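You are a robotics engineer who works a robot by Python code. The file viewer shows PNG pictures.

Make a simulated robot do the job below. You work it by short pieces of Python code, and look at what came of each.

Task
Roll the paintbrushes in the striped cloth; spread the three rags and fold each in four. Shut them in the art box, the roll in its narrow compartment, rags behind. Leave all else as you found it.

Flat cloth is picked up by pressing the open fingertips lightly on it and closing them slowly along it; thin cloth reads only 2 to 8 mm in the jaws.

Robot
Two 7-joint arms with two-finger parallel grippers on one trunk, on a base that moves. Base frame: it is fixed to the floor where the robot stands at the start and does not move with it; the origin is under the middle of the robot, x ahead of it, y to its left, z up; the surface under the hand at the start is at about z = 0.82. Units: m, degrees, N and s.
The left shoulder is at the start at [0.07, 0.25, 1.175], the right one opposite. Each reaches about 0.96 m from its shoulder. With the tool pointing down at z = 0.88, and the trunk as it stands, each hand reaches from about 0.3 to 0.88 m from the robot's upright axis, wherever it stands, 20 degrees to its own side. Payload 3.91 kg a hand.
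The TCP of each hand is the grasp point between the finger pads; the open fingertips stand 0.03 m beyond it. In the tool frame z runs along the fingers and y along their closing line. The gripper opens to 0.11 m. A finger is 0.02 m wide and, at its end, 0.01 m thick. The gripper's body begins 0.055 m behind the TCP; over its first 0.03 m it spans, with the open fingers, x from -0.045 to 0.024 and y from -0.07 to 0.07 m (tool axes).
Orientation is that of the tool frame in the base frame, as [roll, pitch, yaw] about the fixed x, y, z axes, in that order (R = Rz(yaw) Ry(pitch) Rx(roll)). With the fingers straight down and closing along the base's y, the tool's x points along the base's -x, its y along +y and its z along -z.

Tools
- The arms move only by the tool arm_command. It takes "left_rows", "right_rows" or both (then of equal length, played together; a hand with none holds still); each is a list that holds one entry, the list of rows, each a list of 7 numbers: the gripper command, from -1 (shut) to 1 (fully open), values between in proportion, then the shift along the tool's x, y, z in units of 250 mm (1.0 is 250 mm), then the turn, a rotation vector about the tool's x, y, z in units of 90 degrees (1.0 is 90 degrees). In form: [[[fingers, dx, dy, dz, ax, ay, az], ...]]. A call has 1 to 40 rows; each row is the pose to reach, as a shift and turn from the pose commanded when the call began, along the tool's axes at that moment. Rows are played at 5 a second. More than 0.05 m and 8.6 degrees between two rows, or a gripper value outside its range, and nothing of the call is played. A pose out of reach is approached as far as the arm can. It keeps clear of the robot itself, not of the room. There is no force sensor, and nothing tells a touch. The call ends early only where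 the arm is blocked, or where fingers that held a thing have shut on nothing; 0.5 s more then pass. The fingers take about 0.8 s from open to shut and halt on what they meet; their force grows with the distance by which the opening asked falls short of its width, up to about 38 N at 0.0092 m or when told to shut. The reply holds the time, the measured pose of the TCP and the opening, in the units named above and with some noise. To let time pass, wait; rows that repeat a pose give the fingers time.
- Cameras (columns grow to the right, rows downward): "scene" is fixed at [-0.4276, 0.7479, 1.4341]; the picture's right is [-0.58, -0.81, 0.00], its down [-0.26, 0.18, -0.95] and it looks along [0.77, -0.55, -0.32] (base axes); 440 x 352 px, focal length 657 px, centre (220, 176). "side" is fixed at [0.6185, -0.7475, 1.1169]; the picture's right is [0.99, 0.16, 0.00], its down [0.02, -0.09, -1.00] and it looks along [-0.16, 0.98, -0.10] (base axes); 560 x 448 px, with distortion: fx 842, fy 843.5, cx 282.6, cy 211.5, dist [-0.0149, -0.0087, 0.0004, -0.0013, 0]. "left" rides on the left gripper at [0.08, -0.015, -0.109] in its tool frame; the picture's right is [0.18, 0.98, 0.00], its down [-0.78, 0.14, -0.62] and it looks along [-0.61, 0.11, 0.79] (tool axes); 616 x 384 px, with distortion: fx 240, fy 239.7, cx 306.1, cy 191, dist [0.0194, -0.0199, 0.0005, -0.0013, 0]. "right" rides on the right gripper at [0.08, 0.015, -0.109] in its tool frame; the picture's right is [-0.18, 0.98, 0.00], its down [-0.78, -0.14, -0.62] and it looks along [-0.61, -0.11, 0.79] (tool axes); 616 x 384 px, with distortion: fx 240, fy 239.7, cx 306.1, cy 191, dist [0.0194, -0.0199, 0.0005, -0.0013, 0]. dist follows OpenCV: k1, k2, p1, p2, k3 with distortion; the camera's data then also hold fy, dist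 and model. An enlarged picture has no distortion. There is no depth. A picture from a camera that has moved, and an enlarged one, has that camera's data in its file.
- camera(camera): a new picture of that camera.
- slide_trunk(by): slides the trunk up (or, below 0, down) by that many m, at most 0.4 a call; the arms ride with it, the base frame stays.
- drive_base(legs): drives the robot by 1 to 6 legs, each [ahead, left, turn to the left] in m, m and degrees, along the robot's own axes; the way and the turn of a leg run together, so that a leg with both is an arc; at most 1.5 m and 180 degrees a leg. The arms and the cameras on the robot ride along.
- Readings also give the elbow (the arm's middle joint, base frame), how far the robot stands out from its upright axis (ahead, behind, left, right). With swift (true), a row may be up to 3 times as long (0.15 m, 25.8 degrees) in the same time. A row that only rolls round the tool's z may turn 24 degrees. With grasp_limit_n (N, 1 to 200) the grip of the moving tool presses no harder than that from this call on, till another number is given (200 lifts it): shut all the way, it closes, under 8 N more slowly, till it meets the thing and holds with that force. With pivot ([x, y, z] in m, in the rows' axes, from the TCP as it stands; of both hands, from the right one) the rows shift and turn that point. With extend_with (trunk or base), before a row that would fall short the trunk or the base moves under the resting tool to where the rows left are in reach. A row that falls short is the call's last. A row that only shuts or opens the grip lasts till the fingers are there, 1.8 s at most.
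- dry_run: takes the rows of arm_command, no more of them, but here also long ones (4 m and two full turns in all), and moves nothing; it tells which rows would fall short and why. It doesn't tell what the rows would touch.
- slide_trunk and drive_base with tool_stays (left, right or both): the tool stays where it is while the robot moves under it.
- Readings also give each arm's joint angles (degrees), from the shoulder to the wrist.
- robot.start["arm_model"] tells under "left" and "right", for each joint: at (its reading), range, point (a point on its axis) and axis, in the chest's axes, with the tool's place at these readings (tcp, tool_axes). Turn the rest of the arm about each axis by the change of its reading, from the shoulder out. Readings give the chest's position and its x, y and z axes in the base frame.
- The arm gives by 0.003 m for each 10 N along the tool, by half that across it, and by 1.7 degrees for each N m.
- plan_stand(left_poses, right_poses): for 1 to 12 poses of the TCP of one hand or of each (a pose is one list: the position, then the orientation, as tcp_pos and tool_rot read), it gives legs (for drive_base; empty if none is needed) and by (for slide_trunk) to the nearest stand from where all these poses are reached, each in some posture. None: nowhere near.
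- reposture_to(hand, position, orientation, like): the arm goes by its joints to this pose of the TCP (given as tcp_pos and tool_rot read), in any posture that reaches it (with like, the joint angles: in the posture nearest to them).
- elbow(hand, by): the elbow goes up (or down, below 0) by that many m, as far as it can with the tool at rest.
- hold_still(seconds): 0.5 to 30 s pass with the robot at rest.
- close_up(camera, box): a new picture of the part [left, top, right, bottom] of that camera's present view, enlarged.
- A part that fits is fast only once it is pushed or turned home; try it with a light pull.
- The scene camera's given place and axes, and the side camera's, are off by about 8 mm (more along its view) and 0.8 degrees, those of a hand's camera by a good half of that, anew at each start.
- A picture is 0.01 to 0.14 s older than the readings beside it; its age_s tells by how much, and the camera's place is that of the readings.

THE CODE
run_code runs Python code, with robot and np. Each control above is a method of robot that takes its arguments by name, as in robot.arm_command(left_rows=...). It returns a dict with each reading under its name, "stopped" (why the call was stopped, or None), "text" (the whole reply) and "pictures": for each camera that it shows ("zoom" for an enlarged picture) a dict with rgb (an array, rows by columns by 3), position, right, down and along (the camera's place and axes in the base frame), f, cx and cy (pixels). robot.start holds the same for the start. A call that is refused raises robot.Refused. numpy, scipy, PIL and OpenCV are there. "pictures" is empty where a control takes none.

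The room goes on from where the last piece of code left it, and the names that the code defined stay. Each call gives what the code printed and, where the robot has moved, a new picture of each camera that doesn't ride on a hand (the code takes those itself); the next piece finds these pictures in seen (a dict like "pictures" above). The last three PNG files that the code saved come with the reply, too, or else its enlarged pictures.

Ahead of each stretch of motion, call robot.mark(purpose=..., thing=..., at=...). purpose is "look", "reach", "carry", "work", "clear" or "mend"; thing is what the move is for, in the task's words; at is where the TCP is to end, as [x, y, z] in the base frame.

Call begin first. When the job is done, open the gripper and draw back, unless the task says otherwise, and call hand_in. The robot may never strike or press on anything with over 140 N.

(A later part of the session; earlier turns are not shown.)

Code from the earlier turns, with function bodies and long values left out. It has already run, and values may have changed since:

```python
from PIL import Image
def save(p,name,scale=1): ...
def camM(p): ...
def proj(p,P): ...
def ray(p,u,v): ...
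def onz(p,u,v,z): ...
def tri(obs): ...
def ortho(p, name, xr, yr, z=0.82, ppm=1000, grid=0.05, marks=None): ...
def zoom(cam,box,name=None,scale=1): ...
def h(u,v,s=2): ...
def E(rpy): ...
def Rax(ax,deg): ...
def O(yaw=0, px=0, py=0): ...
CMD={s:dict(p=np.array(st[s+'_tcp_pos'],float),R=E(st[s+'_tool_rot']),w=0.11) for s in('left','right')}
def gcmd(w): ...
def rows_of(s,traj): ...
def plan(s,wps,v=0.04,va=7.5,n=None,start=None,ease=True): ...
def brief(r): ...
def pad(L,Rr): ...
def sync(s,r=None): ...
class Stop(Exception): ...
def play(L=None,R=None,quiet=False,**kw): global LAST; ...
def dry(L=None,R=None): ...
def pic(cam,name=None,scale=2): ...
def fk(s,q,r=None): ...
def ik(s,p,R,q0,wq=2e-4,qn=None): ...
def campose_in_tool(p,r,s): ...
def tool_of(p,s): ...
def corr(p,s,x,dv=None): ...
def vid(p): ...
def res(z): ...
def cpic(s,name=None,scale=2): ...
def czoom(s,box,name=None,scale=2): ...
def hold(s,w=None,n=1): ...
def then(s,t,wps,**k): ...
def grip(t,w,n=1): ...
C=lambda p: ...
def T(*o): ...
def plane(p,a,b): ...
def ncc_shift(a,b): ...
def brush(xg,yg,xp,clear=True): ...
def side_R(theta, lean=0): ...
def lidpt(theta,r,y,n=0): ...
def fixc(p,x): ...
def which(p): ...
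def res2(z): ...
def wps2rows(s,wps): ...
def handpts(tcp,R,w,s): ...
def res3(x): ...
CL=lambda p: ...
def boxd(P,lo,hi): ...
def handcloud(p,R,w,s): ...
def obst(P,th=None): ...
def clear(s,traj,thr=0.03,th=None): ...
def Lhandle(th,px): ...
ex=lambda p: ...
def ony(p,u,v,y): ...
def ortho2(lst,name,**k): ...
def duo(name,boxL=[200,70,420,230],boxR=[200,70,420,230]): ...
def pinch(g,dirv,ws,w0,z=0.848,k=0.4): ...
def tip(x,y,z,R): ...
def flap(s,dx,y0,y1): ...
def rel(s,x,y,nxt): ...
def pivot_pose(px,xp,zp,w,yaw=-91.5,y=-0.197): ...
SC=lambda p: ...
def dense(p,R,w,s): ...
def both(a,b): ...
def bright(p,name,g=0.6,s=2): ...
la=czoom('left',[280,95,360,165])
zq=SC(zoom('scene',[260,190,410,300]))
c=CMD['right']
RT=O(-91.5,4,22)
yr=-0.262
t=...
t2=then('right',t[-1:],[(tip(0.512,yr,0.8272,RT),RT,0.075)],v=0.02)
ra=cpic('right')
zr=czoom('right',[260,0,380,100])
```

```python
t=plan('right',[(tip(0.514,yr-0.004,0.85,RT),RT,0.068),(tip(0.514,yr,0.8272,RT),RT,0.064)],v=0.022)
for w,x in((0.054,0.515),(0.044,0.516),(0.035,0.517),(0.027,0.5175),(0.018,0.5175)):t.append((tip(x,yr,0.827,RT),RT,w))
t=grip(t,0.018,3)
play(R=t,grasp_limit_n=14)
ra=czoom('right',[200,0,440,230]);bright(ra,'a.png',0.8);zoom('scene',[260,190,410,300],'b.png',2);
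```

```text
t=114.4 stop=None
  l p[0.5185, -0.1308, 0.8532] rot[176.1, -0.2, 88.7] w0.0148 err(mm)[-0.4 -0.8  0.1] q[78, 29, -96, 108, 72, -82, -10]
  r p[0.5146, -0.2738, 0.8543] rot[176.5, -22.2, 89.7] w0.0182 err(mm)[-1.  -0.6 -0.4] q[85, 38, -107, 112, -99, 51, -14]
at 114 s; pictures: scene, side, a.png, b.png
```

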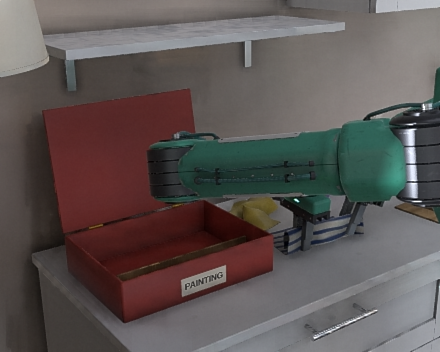

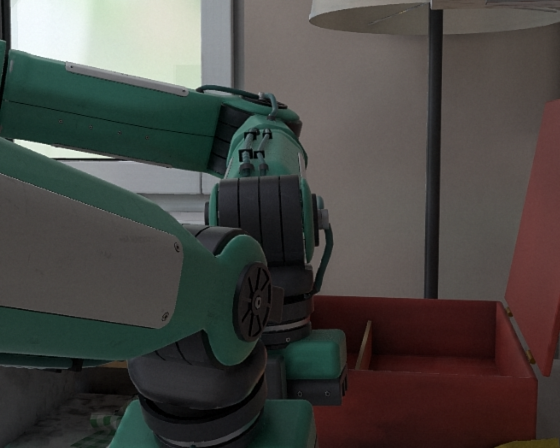

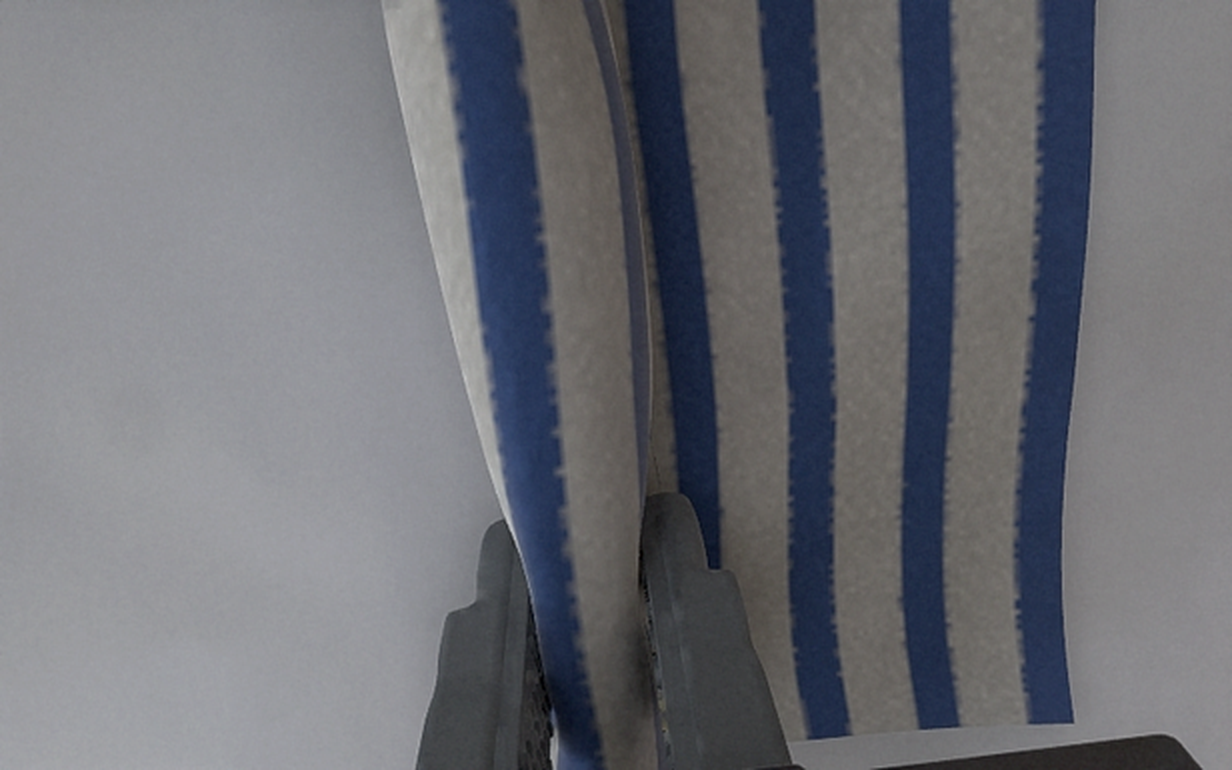

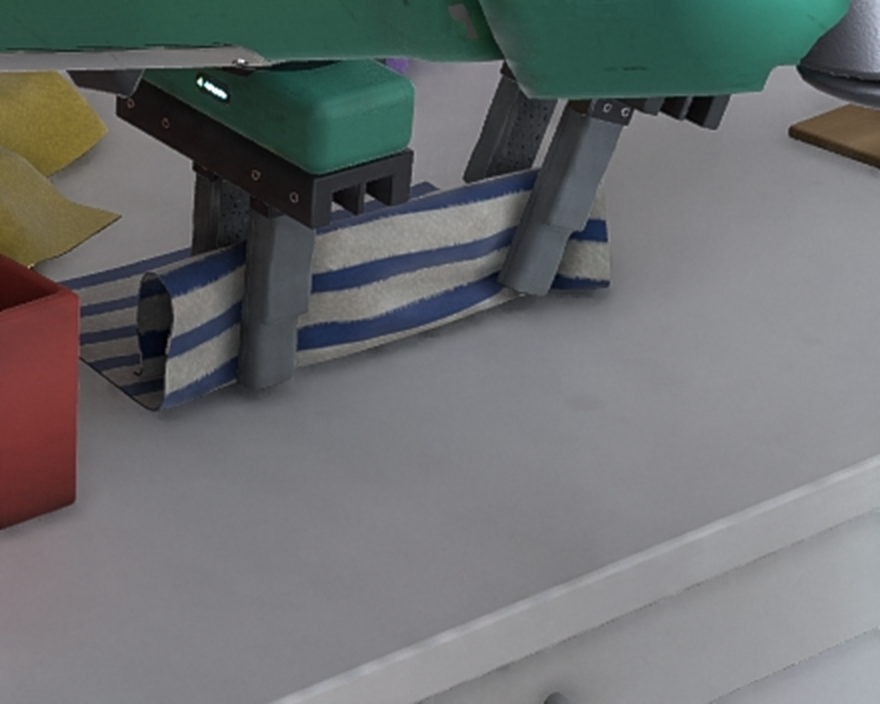

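```python
def rollpose(s,px,x,y,py,lift=0.0,hw=0.017):
    Rr=O(-91.5,px,py);a=np.radians(abs(px))
    z=0.8225+hw*np.sin(a)+0.01*np.sin(np.radians(abs(py)))*np.cos(a)+lift
    return tip(x,y,z,Rr),Rr
tL=hold('left',0.006,2);tR=hold('right',0.008,2)
pxs=[1,-5,-12,-19,-26,-33,-40,-46,-50,-52]
for px in pxs:
    f=(4-px)/56
    tL.append((*rollpose('left',px,0.521-0.025*f,-0.13-0.025*f,0,0.003*f),0.006))
    tR.append((*rollpose('right',px,0.5175-0.025*f,-0.262-0.025*f,22,0.003*f),0.008))
clear('left',tL);clear('right',tR);both(tL,tR);dry(L=tL,R=tR)
```

```text
left n=12 {'fing-table': (0.005, 2), 'body-table': (0.018, 11), 'cam-box': (0.02, 11)}
right n=12 {'fing-table': (0.005, 2), 'body-table': (0.011, 11)}
hands (0.023, 'wrist', 'cam', 5)
every row is in reach
at 114 s; pictures: scene, side
```

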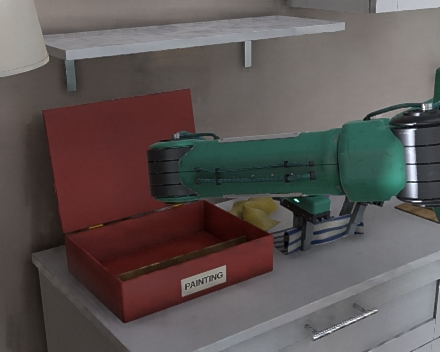

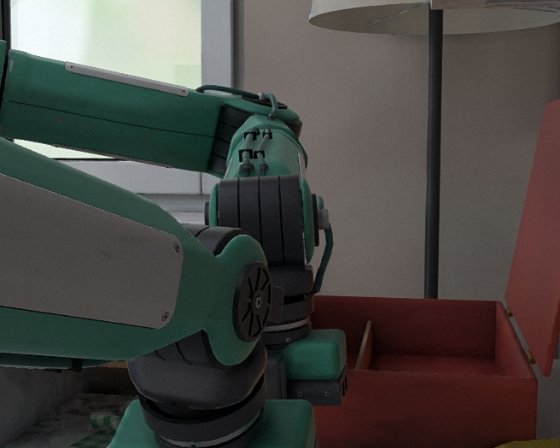

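```python
robot.mark(purpose='work',thing='striped cloth',at=tR[-1][0].round(3).tolist())
play(L=tL,R=tR,grasp_limit_n=16)
ra=czoom('right',[200,0,480,230]);bright(ra,'a.png',0.7);zq=SC(zoom('scene',[270,190,420,300],'b.png',2));la=czoom('left',[200,60,440,230]);bright(la,'c.png',0.7)
```

```text
t=117.9 stop=None
  l p[0.5198, -0.1566, 0.857] rot[-128.0, 1.1, 89.1] w0.0144 err(mm)[ 0.2 -1.6 -0.4] q[74, 15, -94, 68, 121, -107, -34]
  r p[0.5141, -0.2991, 0.8586] rot[-125.8, -12.1, 71.3] w0.0144 err(mm)[-0.3 -0.9  0.3] q[77, 30, -100, 79, -45, 88, -36]
at 118 s; pictures: scene, side, a.png, b.png, c.png
```

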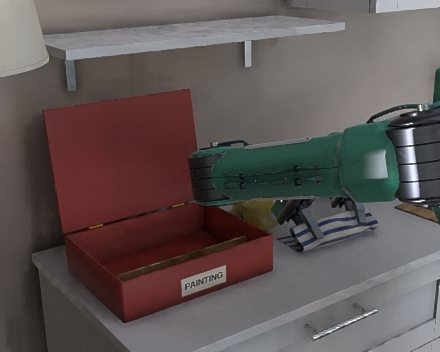

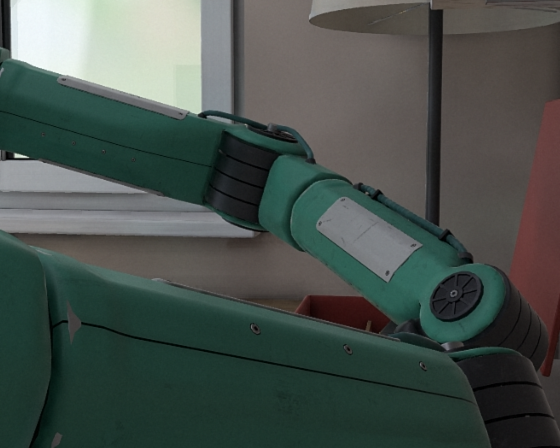

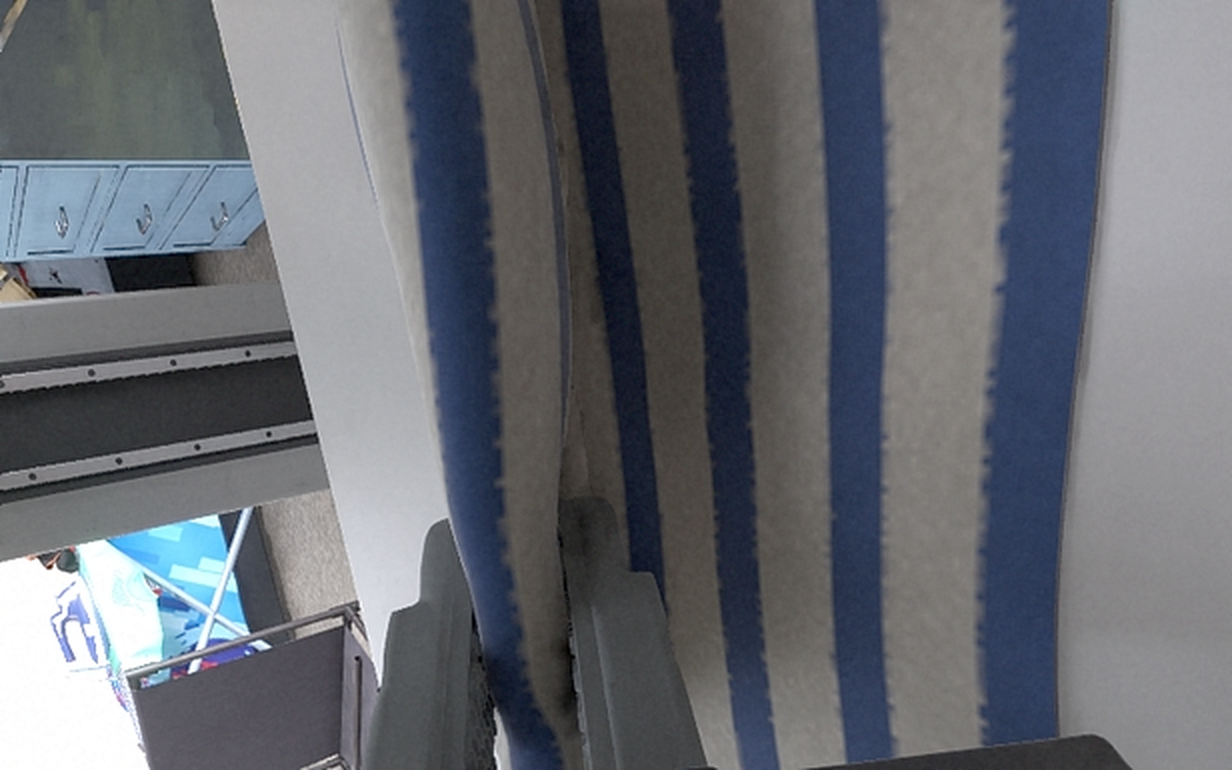

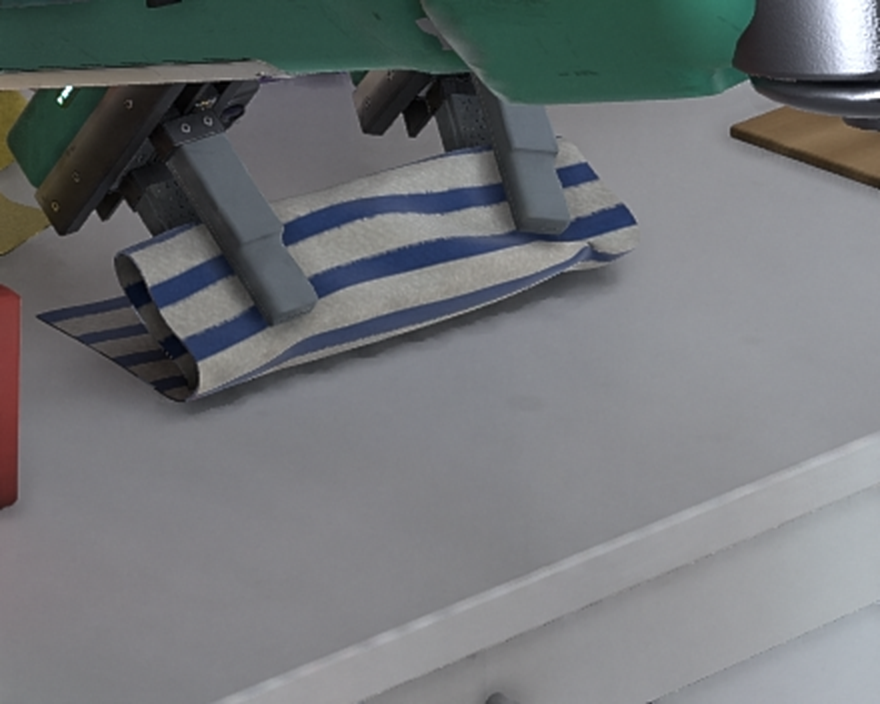

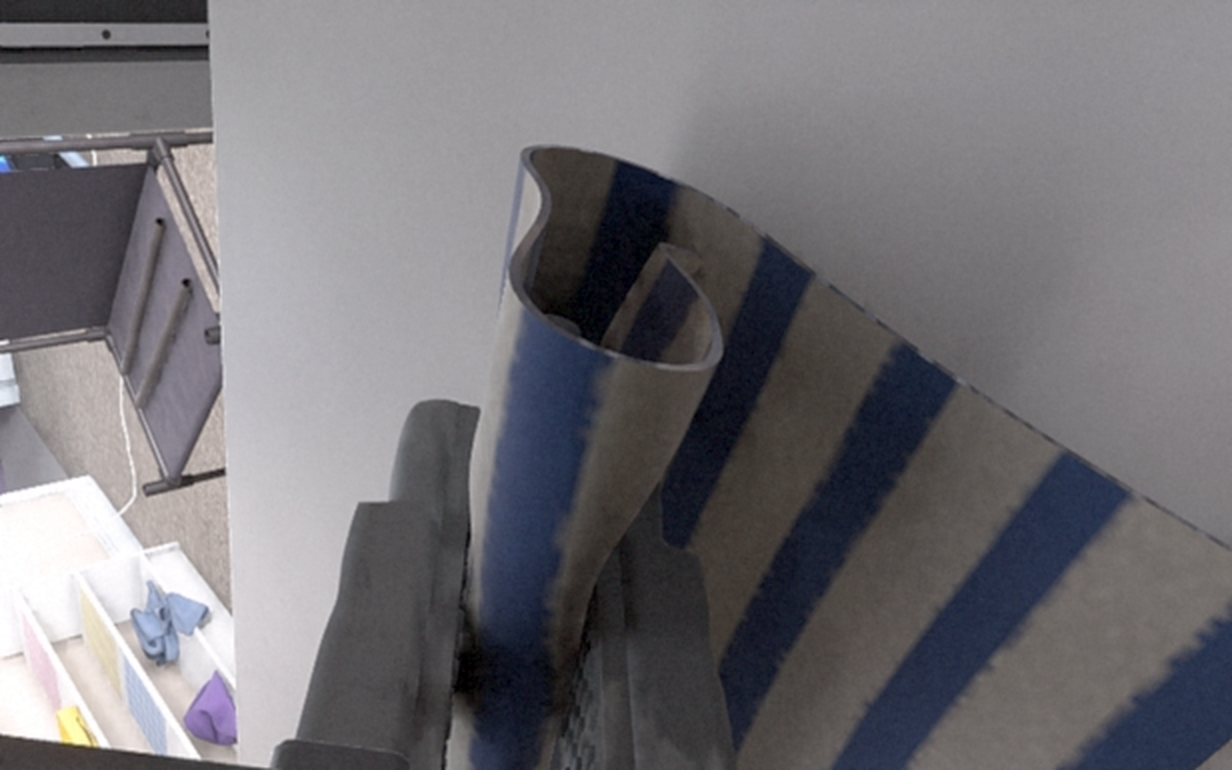

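```python
print('tail end',onz(ra,*h(1085,380),0.82).round(3),onz(zq,*h(37,318),0.82).round(3),'foot',ony(zq,*h(195,395),-0.112).round(3),'top',ony(zq,*h(118,256),-0.112).round(3))
c=CMD['right'];up=c['R'].apply([0,-1,0]);ax=c['R'].apply([0,0,-1])
RP=O(-91.5,8)
t=[(c['p']+up*0.003,c['R'],0.024),(c['p']+up*0.006,c['R'],0.03)]
t=then('right',t,[(c['p']+up*0.006+ax*0.03+[0.006,0,0],None,0.032),(c['p']+up*0.008+ax*0.062+[0.012,0,0],None,0.032),(tip(0.535,-0.285,0.905,O(-91.5,-22,16)),O(-91.5,-22,16),0.02),(tip(0.492,-0.245,0.895,O(-91.5,8,5)),O(-91.5,8,5),0.0),(tip(0.492,-0.23,0.872,RP),RP,0.0)],v=0.03,va=8)
clear('right',t);both(hold('left'),t);both(hold('left'),[(tip(0.492,-0.23,0.838,RP),RP,0.0)])
robot.mark(purpose='reach',thing='striped cloth',at=t[-1][0].round(3).tolist())
play(R=t)
ra=cpic('right');bright(ra,'a.png',0.8);zq=SC(zoom('scene',[270,190,420,300],'b.png',2));la=czoom('left',[200,60,440,230]);bright(la,'c.png',0.7)
```

```text
tail end [ 0.582 -0.27   0.82 ] [ 0.591 -0.125  0.82 ] foot [ 0.488 -0.112  0.831] top [ 0.531 -0.112  0.87 ]
right n=15 {'fing-table': (0.007, 0), 'body-table': (0.014, 0)}
hands (0.023, 'wrist', 'cam', 0)
hands (0.021, 'body', 'body', 0)
t=121.5 stop=None
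  l p[0.5199, -0.1564, 0.8571] rot[-128.0, 1.3, 89.0] w0.0144 err(mm)[ 0.3 -1.4 -0.3] q[74, 15, -94, 68, 121, -107, -34]
  r p[0.4871, -0.2294, 0.9015] rot[171.8, 0.0, 88.3] w0.0000 err(mm)[-0.7  0.6 -0.2] q[98, 21, -112, 114, -100, 70, 7]
at 122 s; pictures: scene, side, a.png, b.png, c.png
```

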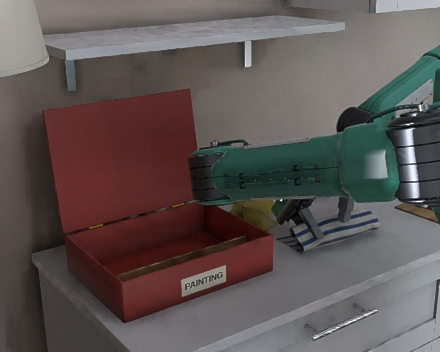

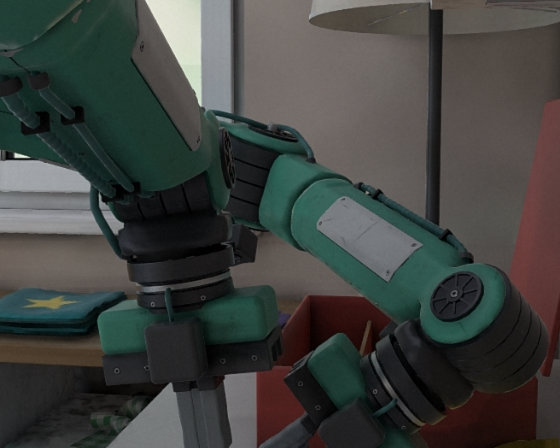

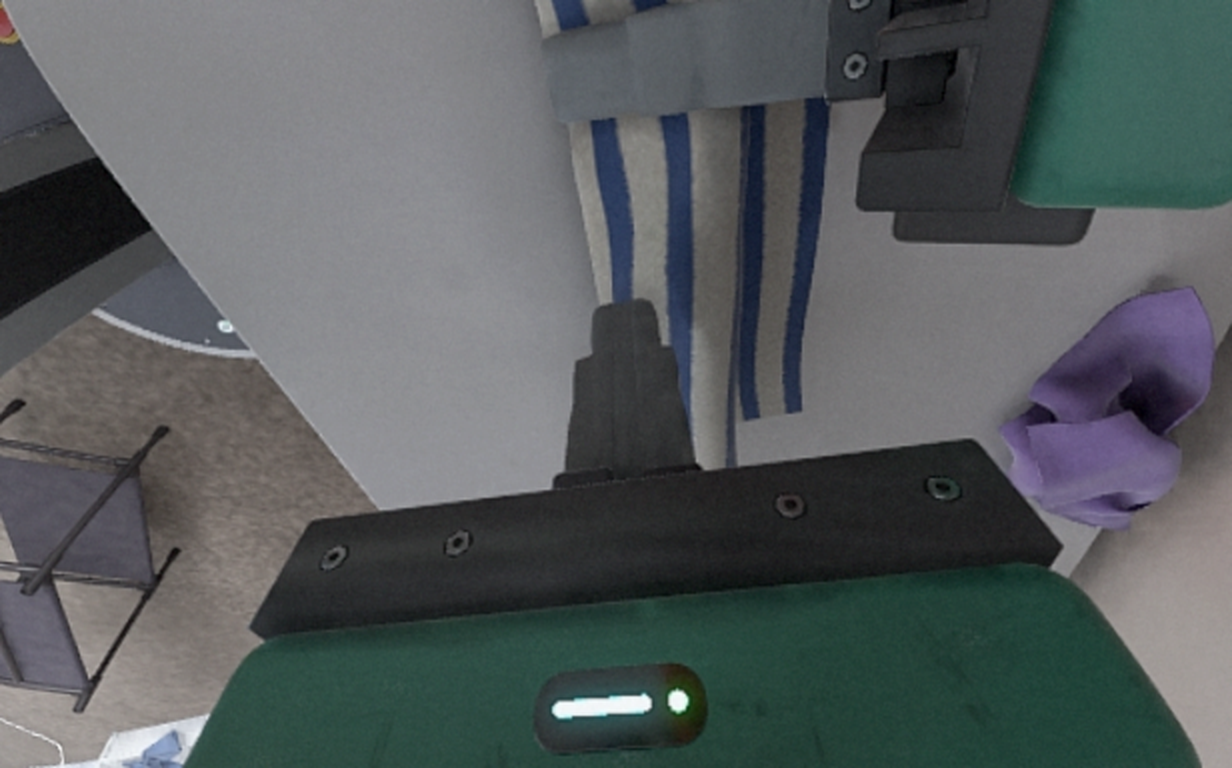

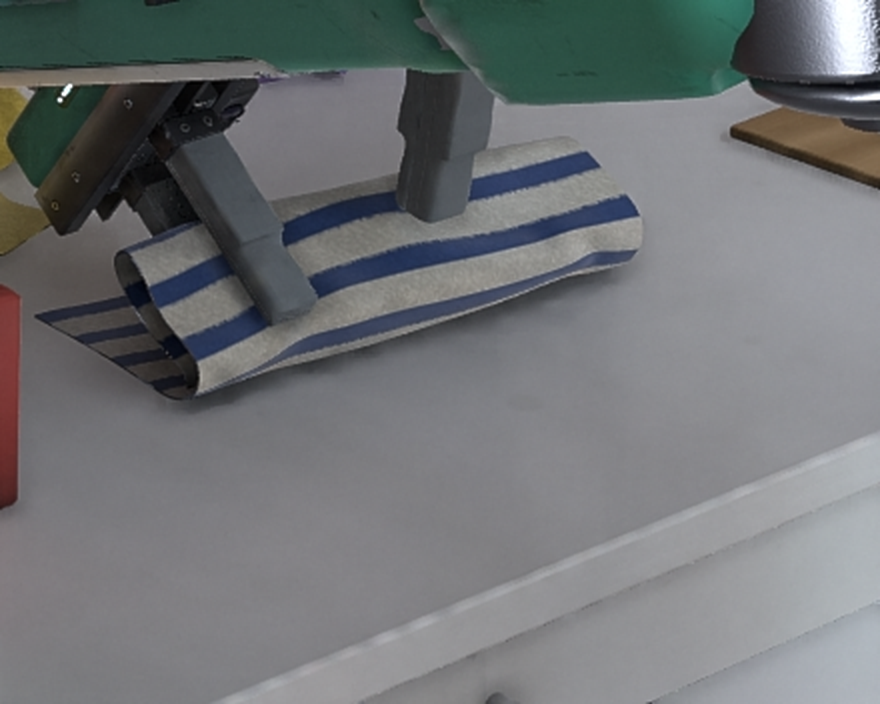

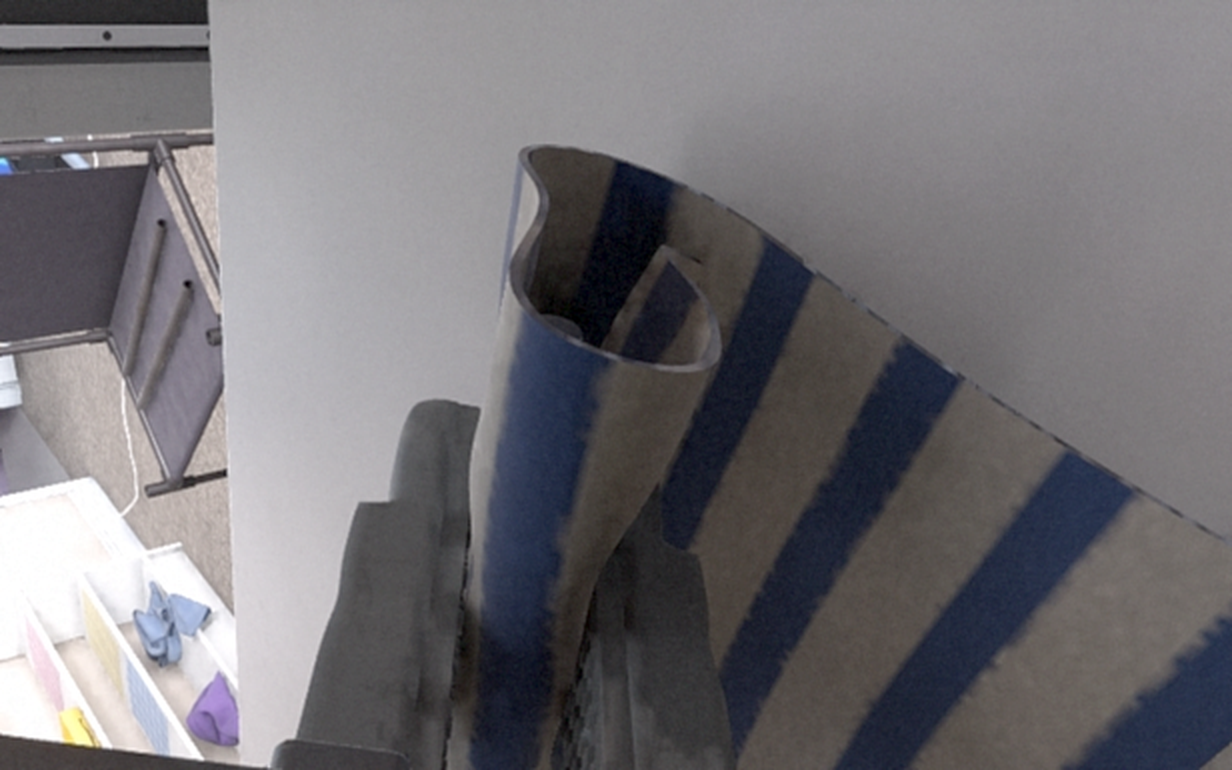

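```python
c=CMD['left'];up=c['R'].apply([0,-1,0]);ax=c['R'].apply([0,0,-1])
tR=[(tip(0.491,-0.23,z,RP),RP,0.0) for z in(0.862,0.853,0.849,0.847,0.846,0.845,0.844,0.843,0.842,0.841)]
tL=hold('left',None,3)+[(c['p']+up*0.003,c['R'],0.022),(c['p']+up*0.006,c['R'],0.028),(c['p']+up*0.006,c['R'],0.028)]
tL=then('left',tL,[(c['p']+up*0.006+ax*0.03+[0.006,0,0],None,0.03),(c['p']+up*0.008+ax*0.062+[0.012,0,0.004],None,0.03),([0.575,-0.10,0.965],O(-91,-30),None),([0.50,0.03,1.0],O(-90,0),0.04)],v=0.035,va=8)
clear('left',tL);both(tL,tR)
robot.mark(purpose='work',thing='striped cloth',at=tR[-1][0].round(3).tolist())
play(L=tL,R=tR)
ra=cpic('right');bright(ra,'a.png',0.8);zq=SC(zoom('scene',[270,190,420,300],'b.png',2));la=czoom('left',[250,150,390,240]);bright(la,'c.png',0.7)
```

```text
left n=17 {'fing-table': (0.008, 3), 'body-table': (0.018, 0), 'cam-box': (0.02, 0)}
hands (0.021, 'body', 'body', 5)
t=126.1 stop=None
  l p[0.5, 0.0305, 0.9999] rot[-179.9, 0.1, 89.9] w0.0395 err(mm)[ 0.   0.5 -0.1] q[102, 53, -101, 119, 95, -85, -25]
  r p[0.4859, -0.2301, 0.8714] rot[171.8, 0.0, 88.4] w0.0000 err(mm)[-0.9 -0.1  0.7] q[96, 20, -114, 113, -103, 68, 8]
at 126 s; pictures: scene, side, a.png, b.png, c.png
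```

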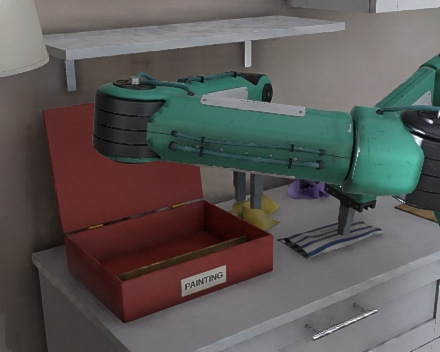

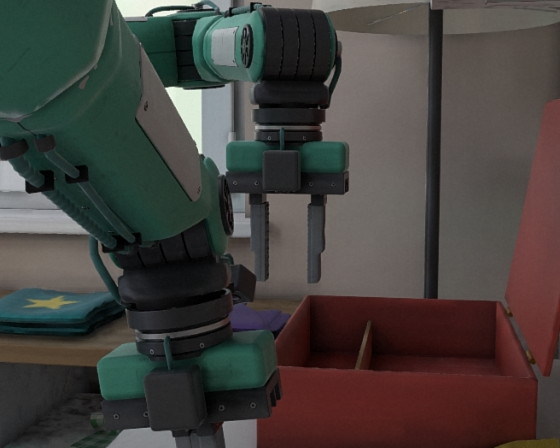

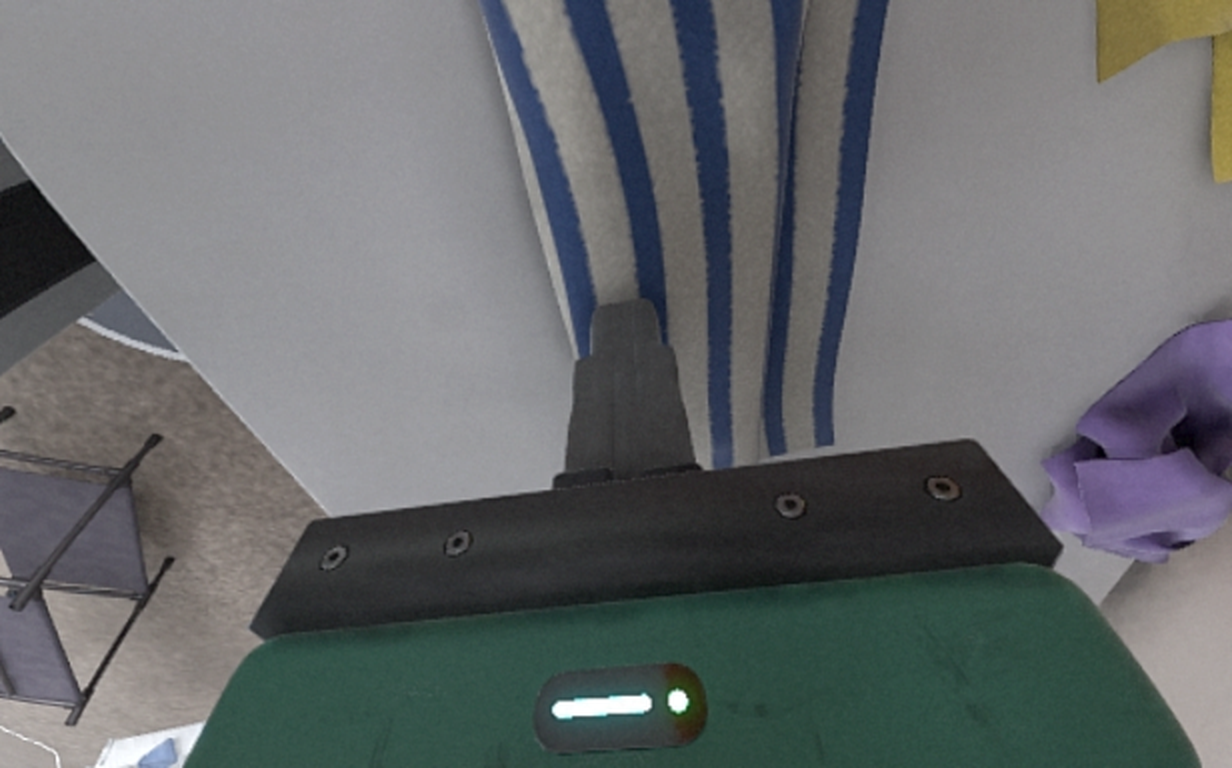

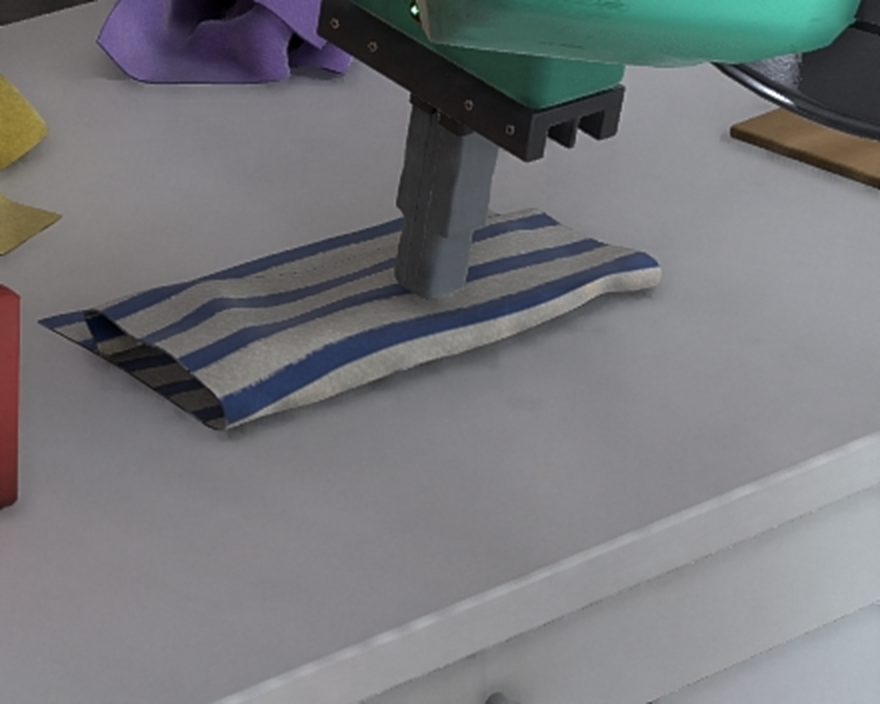

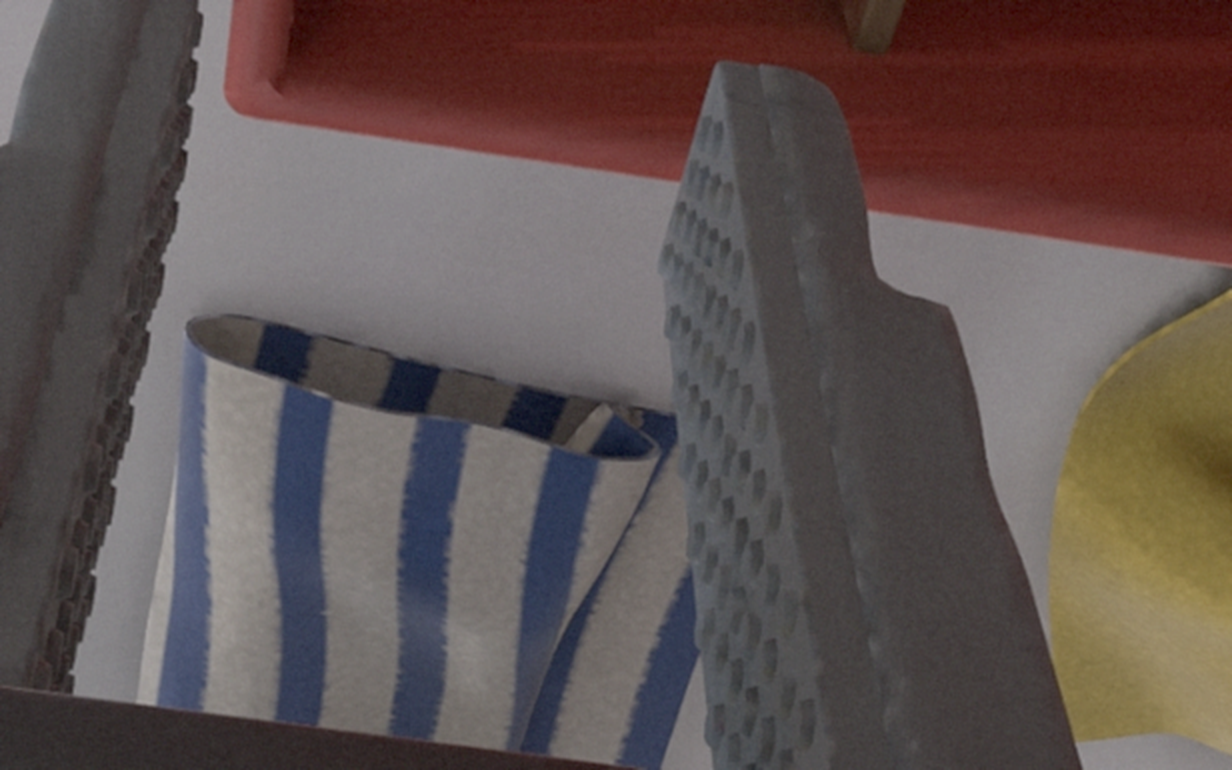

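```python
lf=cpic('left')
ortho2([(ra,(0.44,0.62),(-0.34,-0.14)),(lf,(0.44,0.62),(-0.24,-0.10))],'a.png',z=0.832,ppm=4000,grid=0.02)
zr=czoom('right',[330,0,460,240]);bright(zr,'b.png',0.7)
for uv in[(186,325),(657,452),(607,404),(283,352),(410,388),(535,415)]:print(uv,ony(la,*h(*uv),-0.113).round(3))
```

```text
(186, 325) [ 0.474 -0.113  0.824]
(657, 452) [ 0.559 -0.113  0.84 ]
(607, 404) [ 0.55  -0.113  0.829]
(283, 352) [ 0.492 -0.113  0.828]
(410, 388) [ 0.514 -0.113  0.833]
(535, 415) [ 0.537 -0.113  0.835]
at 126 s; pictures: a.png, b.png
```

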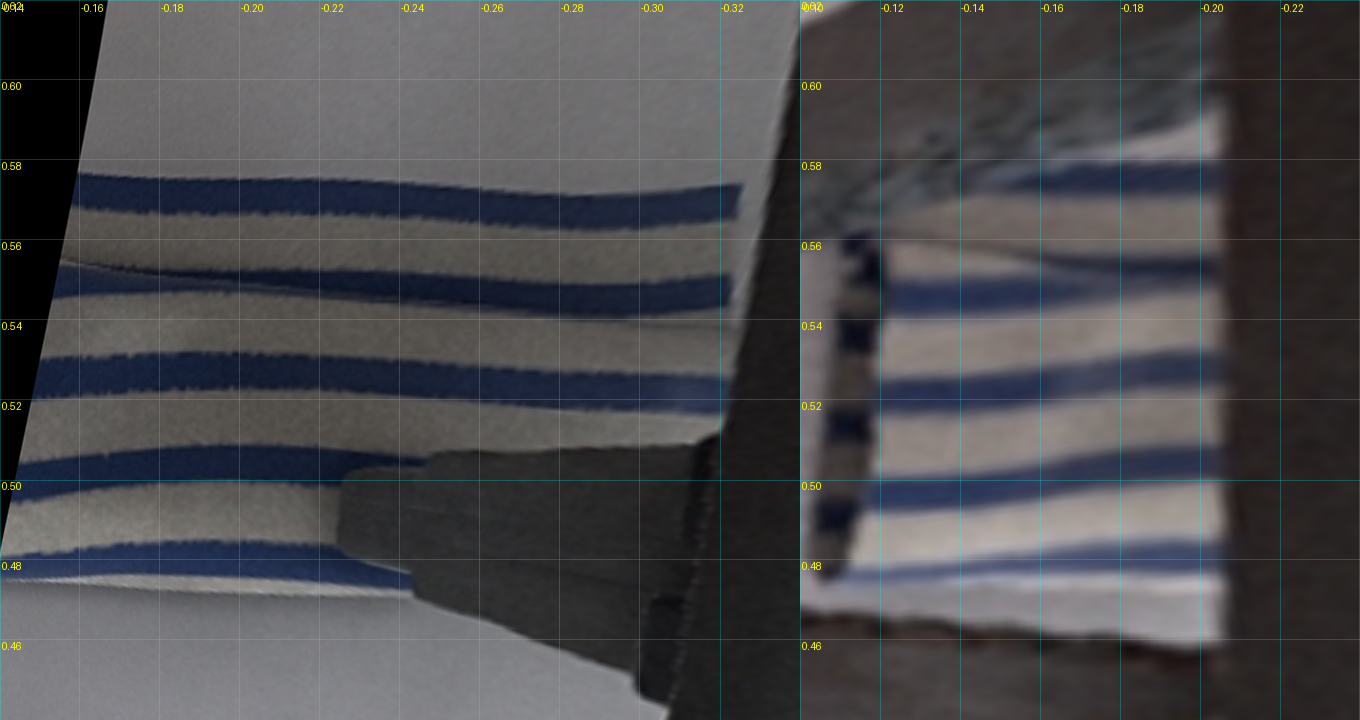

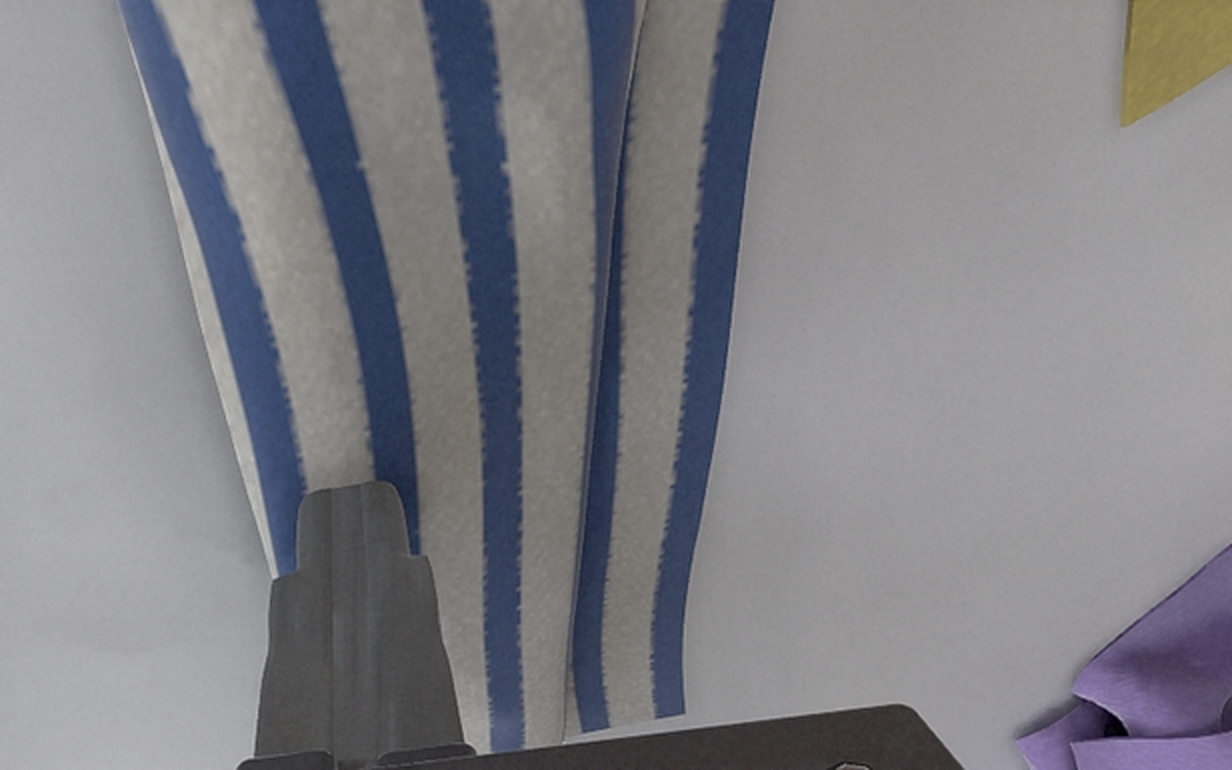

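```python
RQ=O(-91.5,-3);yc=-0.217
t=plan('right',[(tip(0.50,-0.227,0.858,RP),RP,0.0),(tip(0.55,yc,0.858,RQ),RQ,None),(tip(0.565,yc,0.84,RQ),RQ,None),(tip(0.565,yc,0.8195,RQ),RQ,None)],v=0.025)
robot.mark(purpose='mend',thing='striped cloth',at=tip(0.538,yc,0.821,RQ).round(3).tolist())
play(R=t)
t=[]
for w in(0.008,0.017,0.026,0.035,0.044,0.053):
    t.append((tip(0.565-w/2,yc,0.8195+w/2*np.sin(np.radians(3)),RQ),RQ,w))
play(R=t)
ra=cpic('right');bright(ra,'a.png',0.8);zq=SC(zoom('scene',[270,190,420,300],'b.png',2));la=czoom('left',[250,150,390,240]);bright(la,'c.png',0.7)
```

```text
t=127.8 stop=None
  l p[0.4997, 0.0304, 1.0001] rot[-180.0, 0.1, 89.9] w0.0395 err(mm)[-0.3  0.4  0.1] q[102, 53, -101, 119, 95, -85, -25]
  r p[0.5661, -0.2171, 0.8502] rot[-177.0, 0.1, 88.4] w0.0000 err(mm)[-0.5 -0.1  0.7] q[91, 16, -111, 91, -86, 70, -15]
t=129.2 stop=None
  l p[0.4999, 0.0305, 0.9998] rot[-179.9, 0.1, 89.9] w0.0395 err(mm)[-0.1  0.5 -0.2] q[102, 53, -101, 119, 95, -85, -25]
  r p[0.5397, -0.2173, 0.8516] rot[-177.2, 0.2, 88.4] w0.0534 err(mm)[-0.4 -0.3  0.8] q[92, 17, -112, 96, -88, 70, -11]
at 130 s; pictures: scene, side, a.png, b.png, c.png
```

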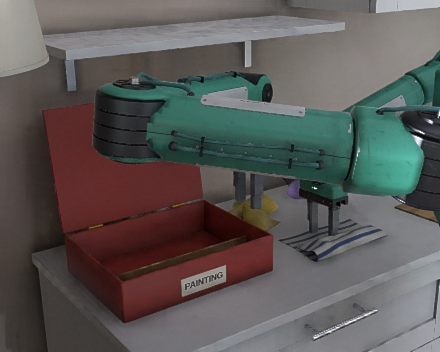

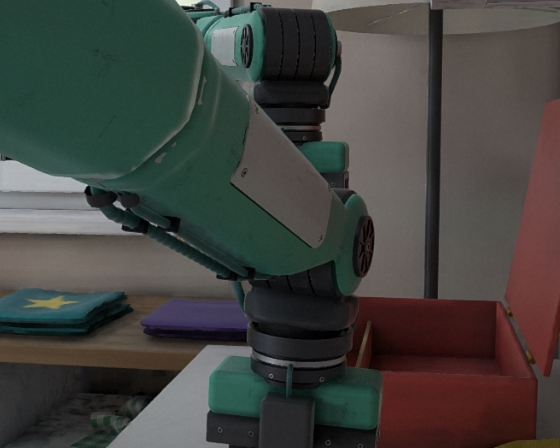

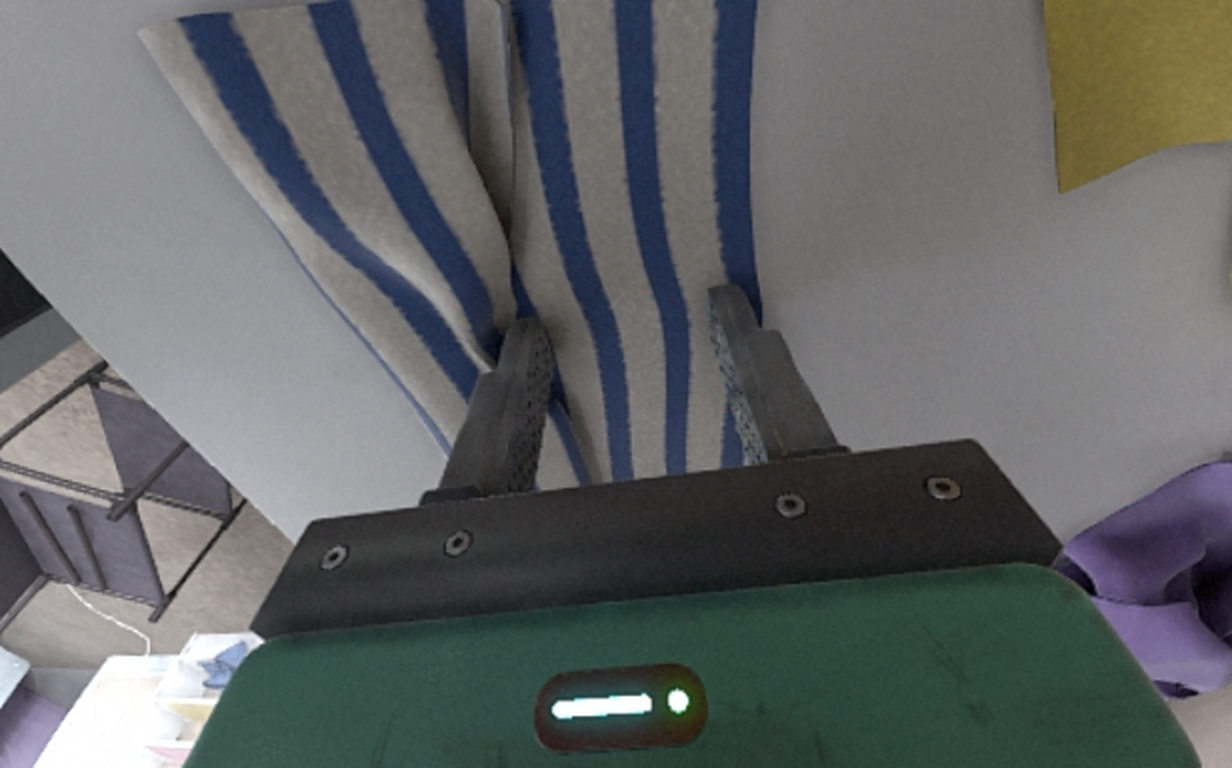

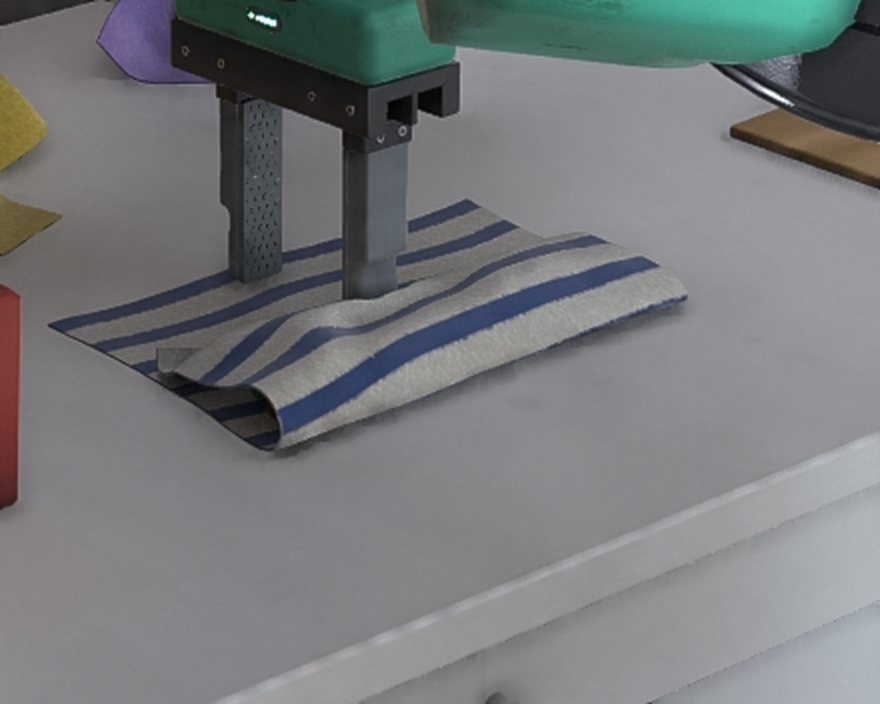

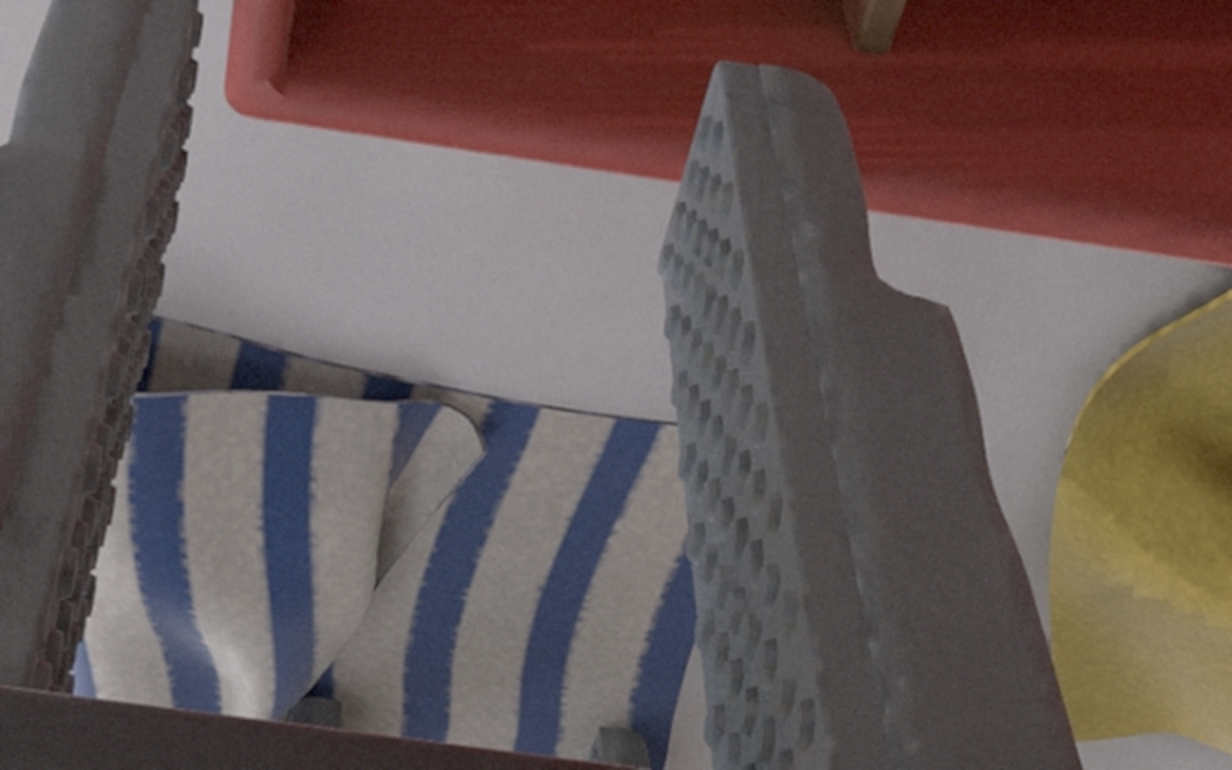

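```python
t=[]
for w,px in((0.06,-2.6),(0.067,-2.2),(0.073,-1.9),(0.079,-1.7)):
    Rr=O(-91.5,px);t.append((tip(0.565-w/2,yc,0.8195+w/2*np.sin(np.radians(-px)),Rr),Rr,w))
play(R=t)
ra=cpic('right');lf=cpic('left');zq=SC(zoom('scene',[270,190,420,300],'b.png',2))
ortho2([(ra,(0.39,0.61),(-0.30,-0.10)),(lf,(0.39,0.61),(-0.22,-0.10))],'a.png',z=0.83,ppm=4000,grid=0.02);bright(ra,'c.png',0.8)
```

```text
t=131.1 stop=None
  l p[0.4999, 0.0305, 0.9999] rot[-179.9, 0.1, 89.9] w0.0395 err(mm)[-0.1  0.5 -0.1] q[102, 53, -101, 119, 95, -85, -25]
  r p[0.5265, -0.2169, 0.8515] rot[-178.4, 0.0, 88.4] w0.0790 err(mm)[0.1 0.1 0.8] q[92, 18, -112, 99, -90, 69, -8]
at 131 s; pictures: scene, side, b.png, a.png, c.png
```

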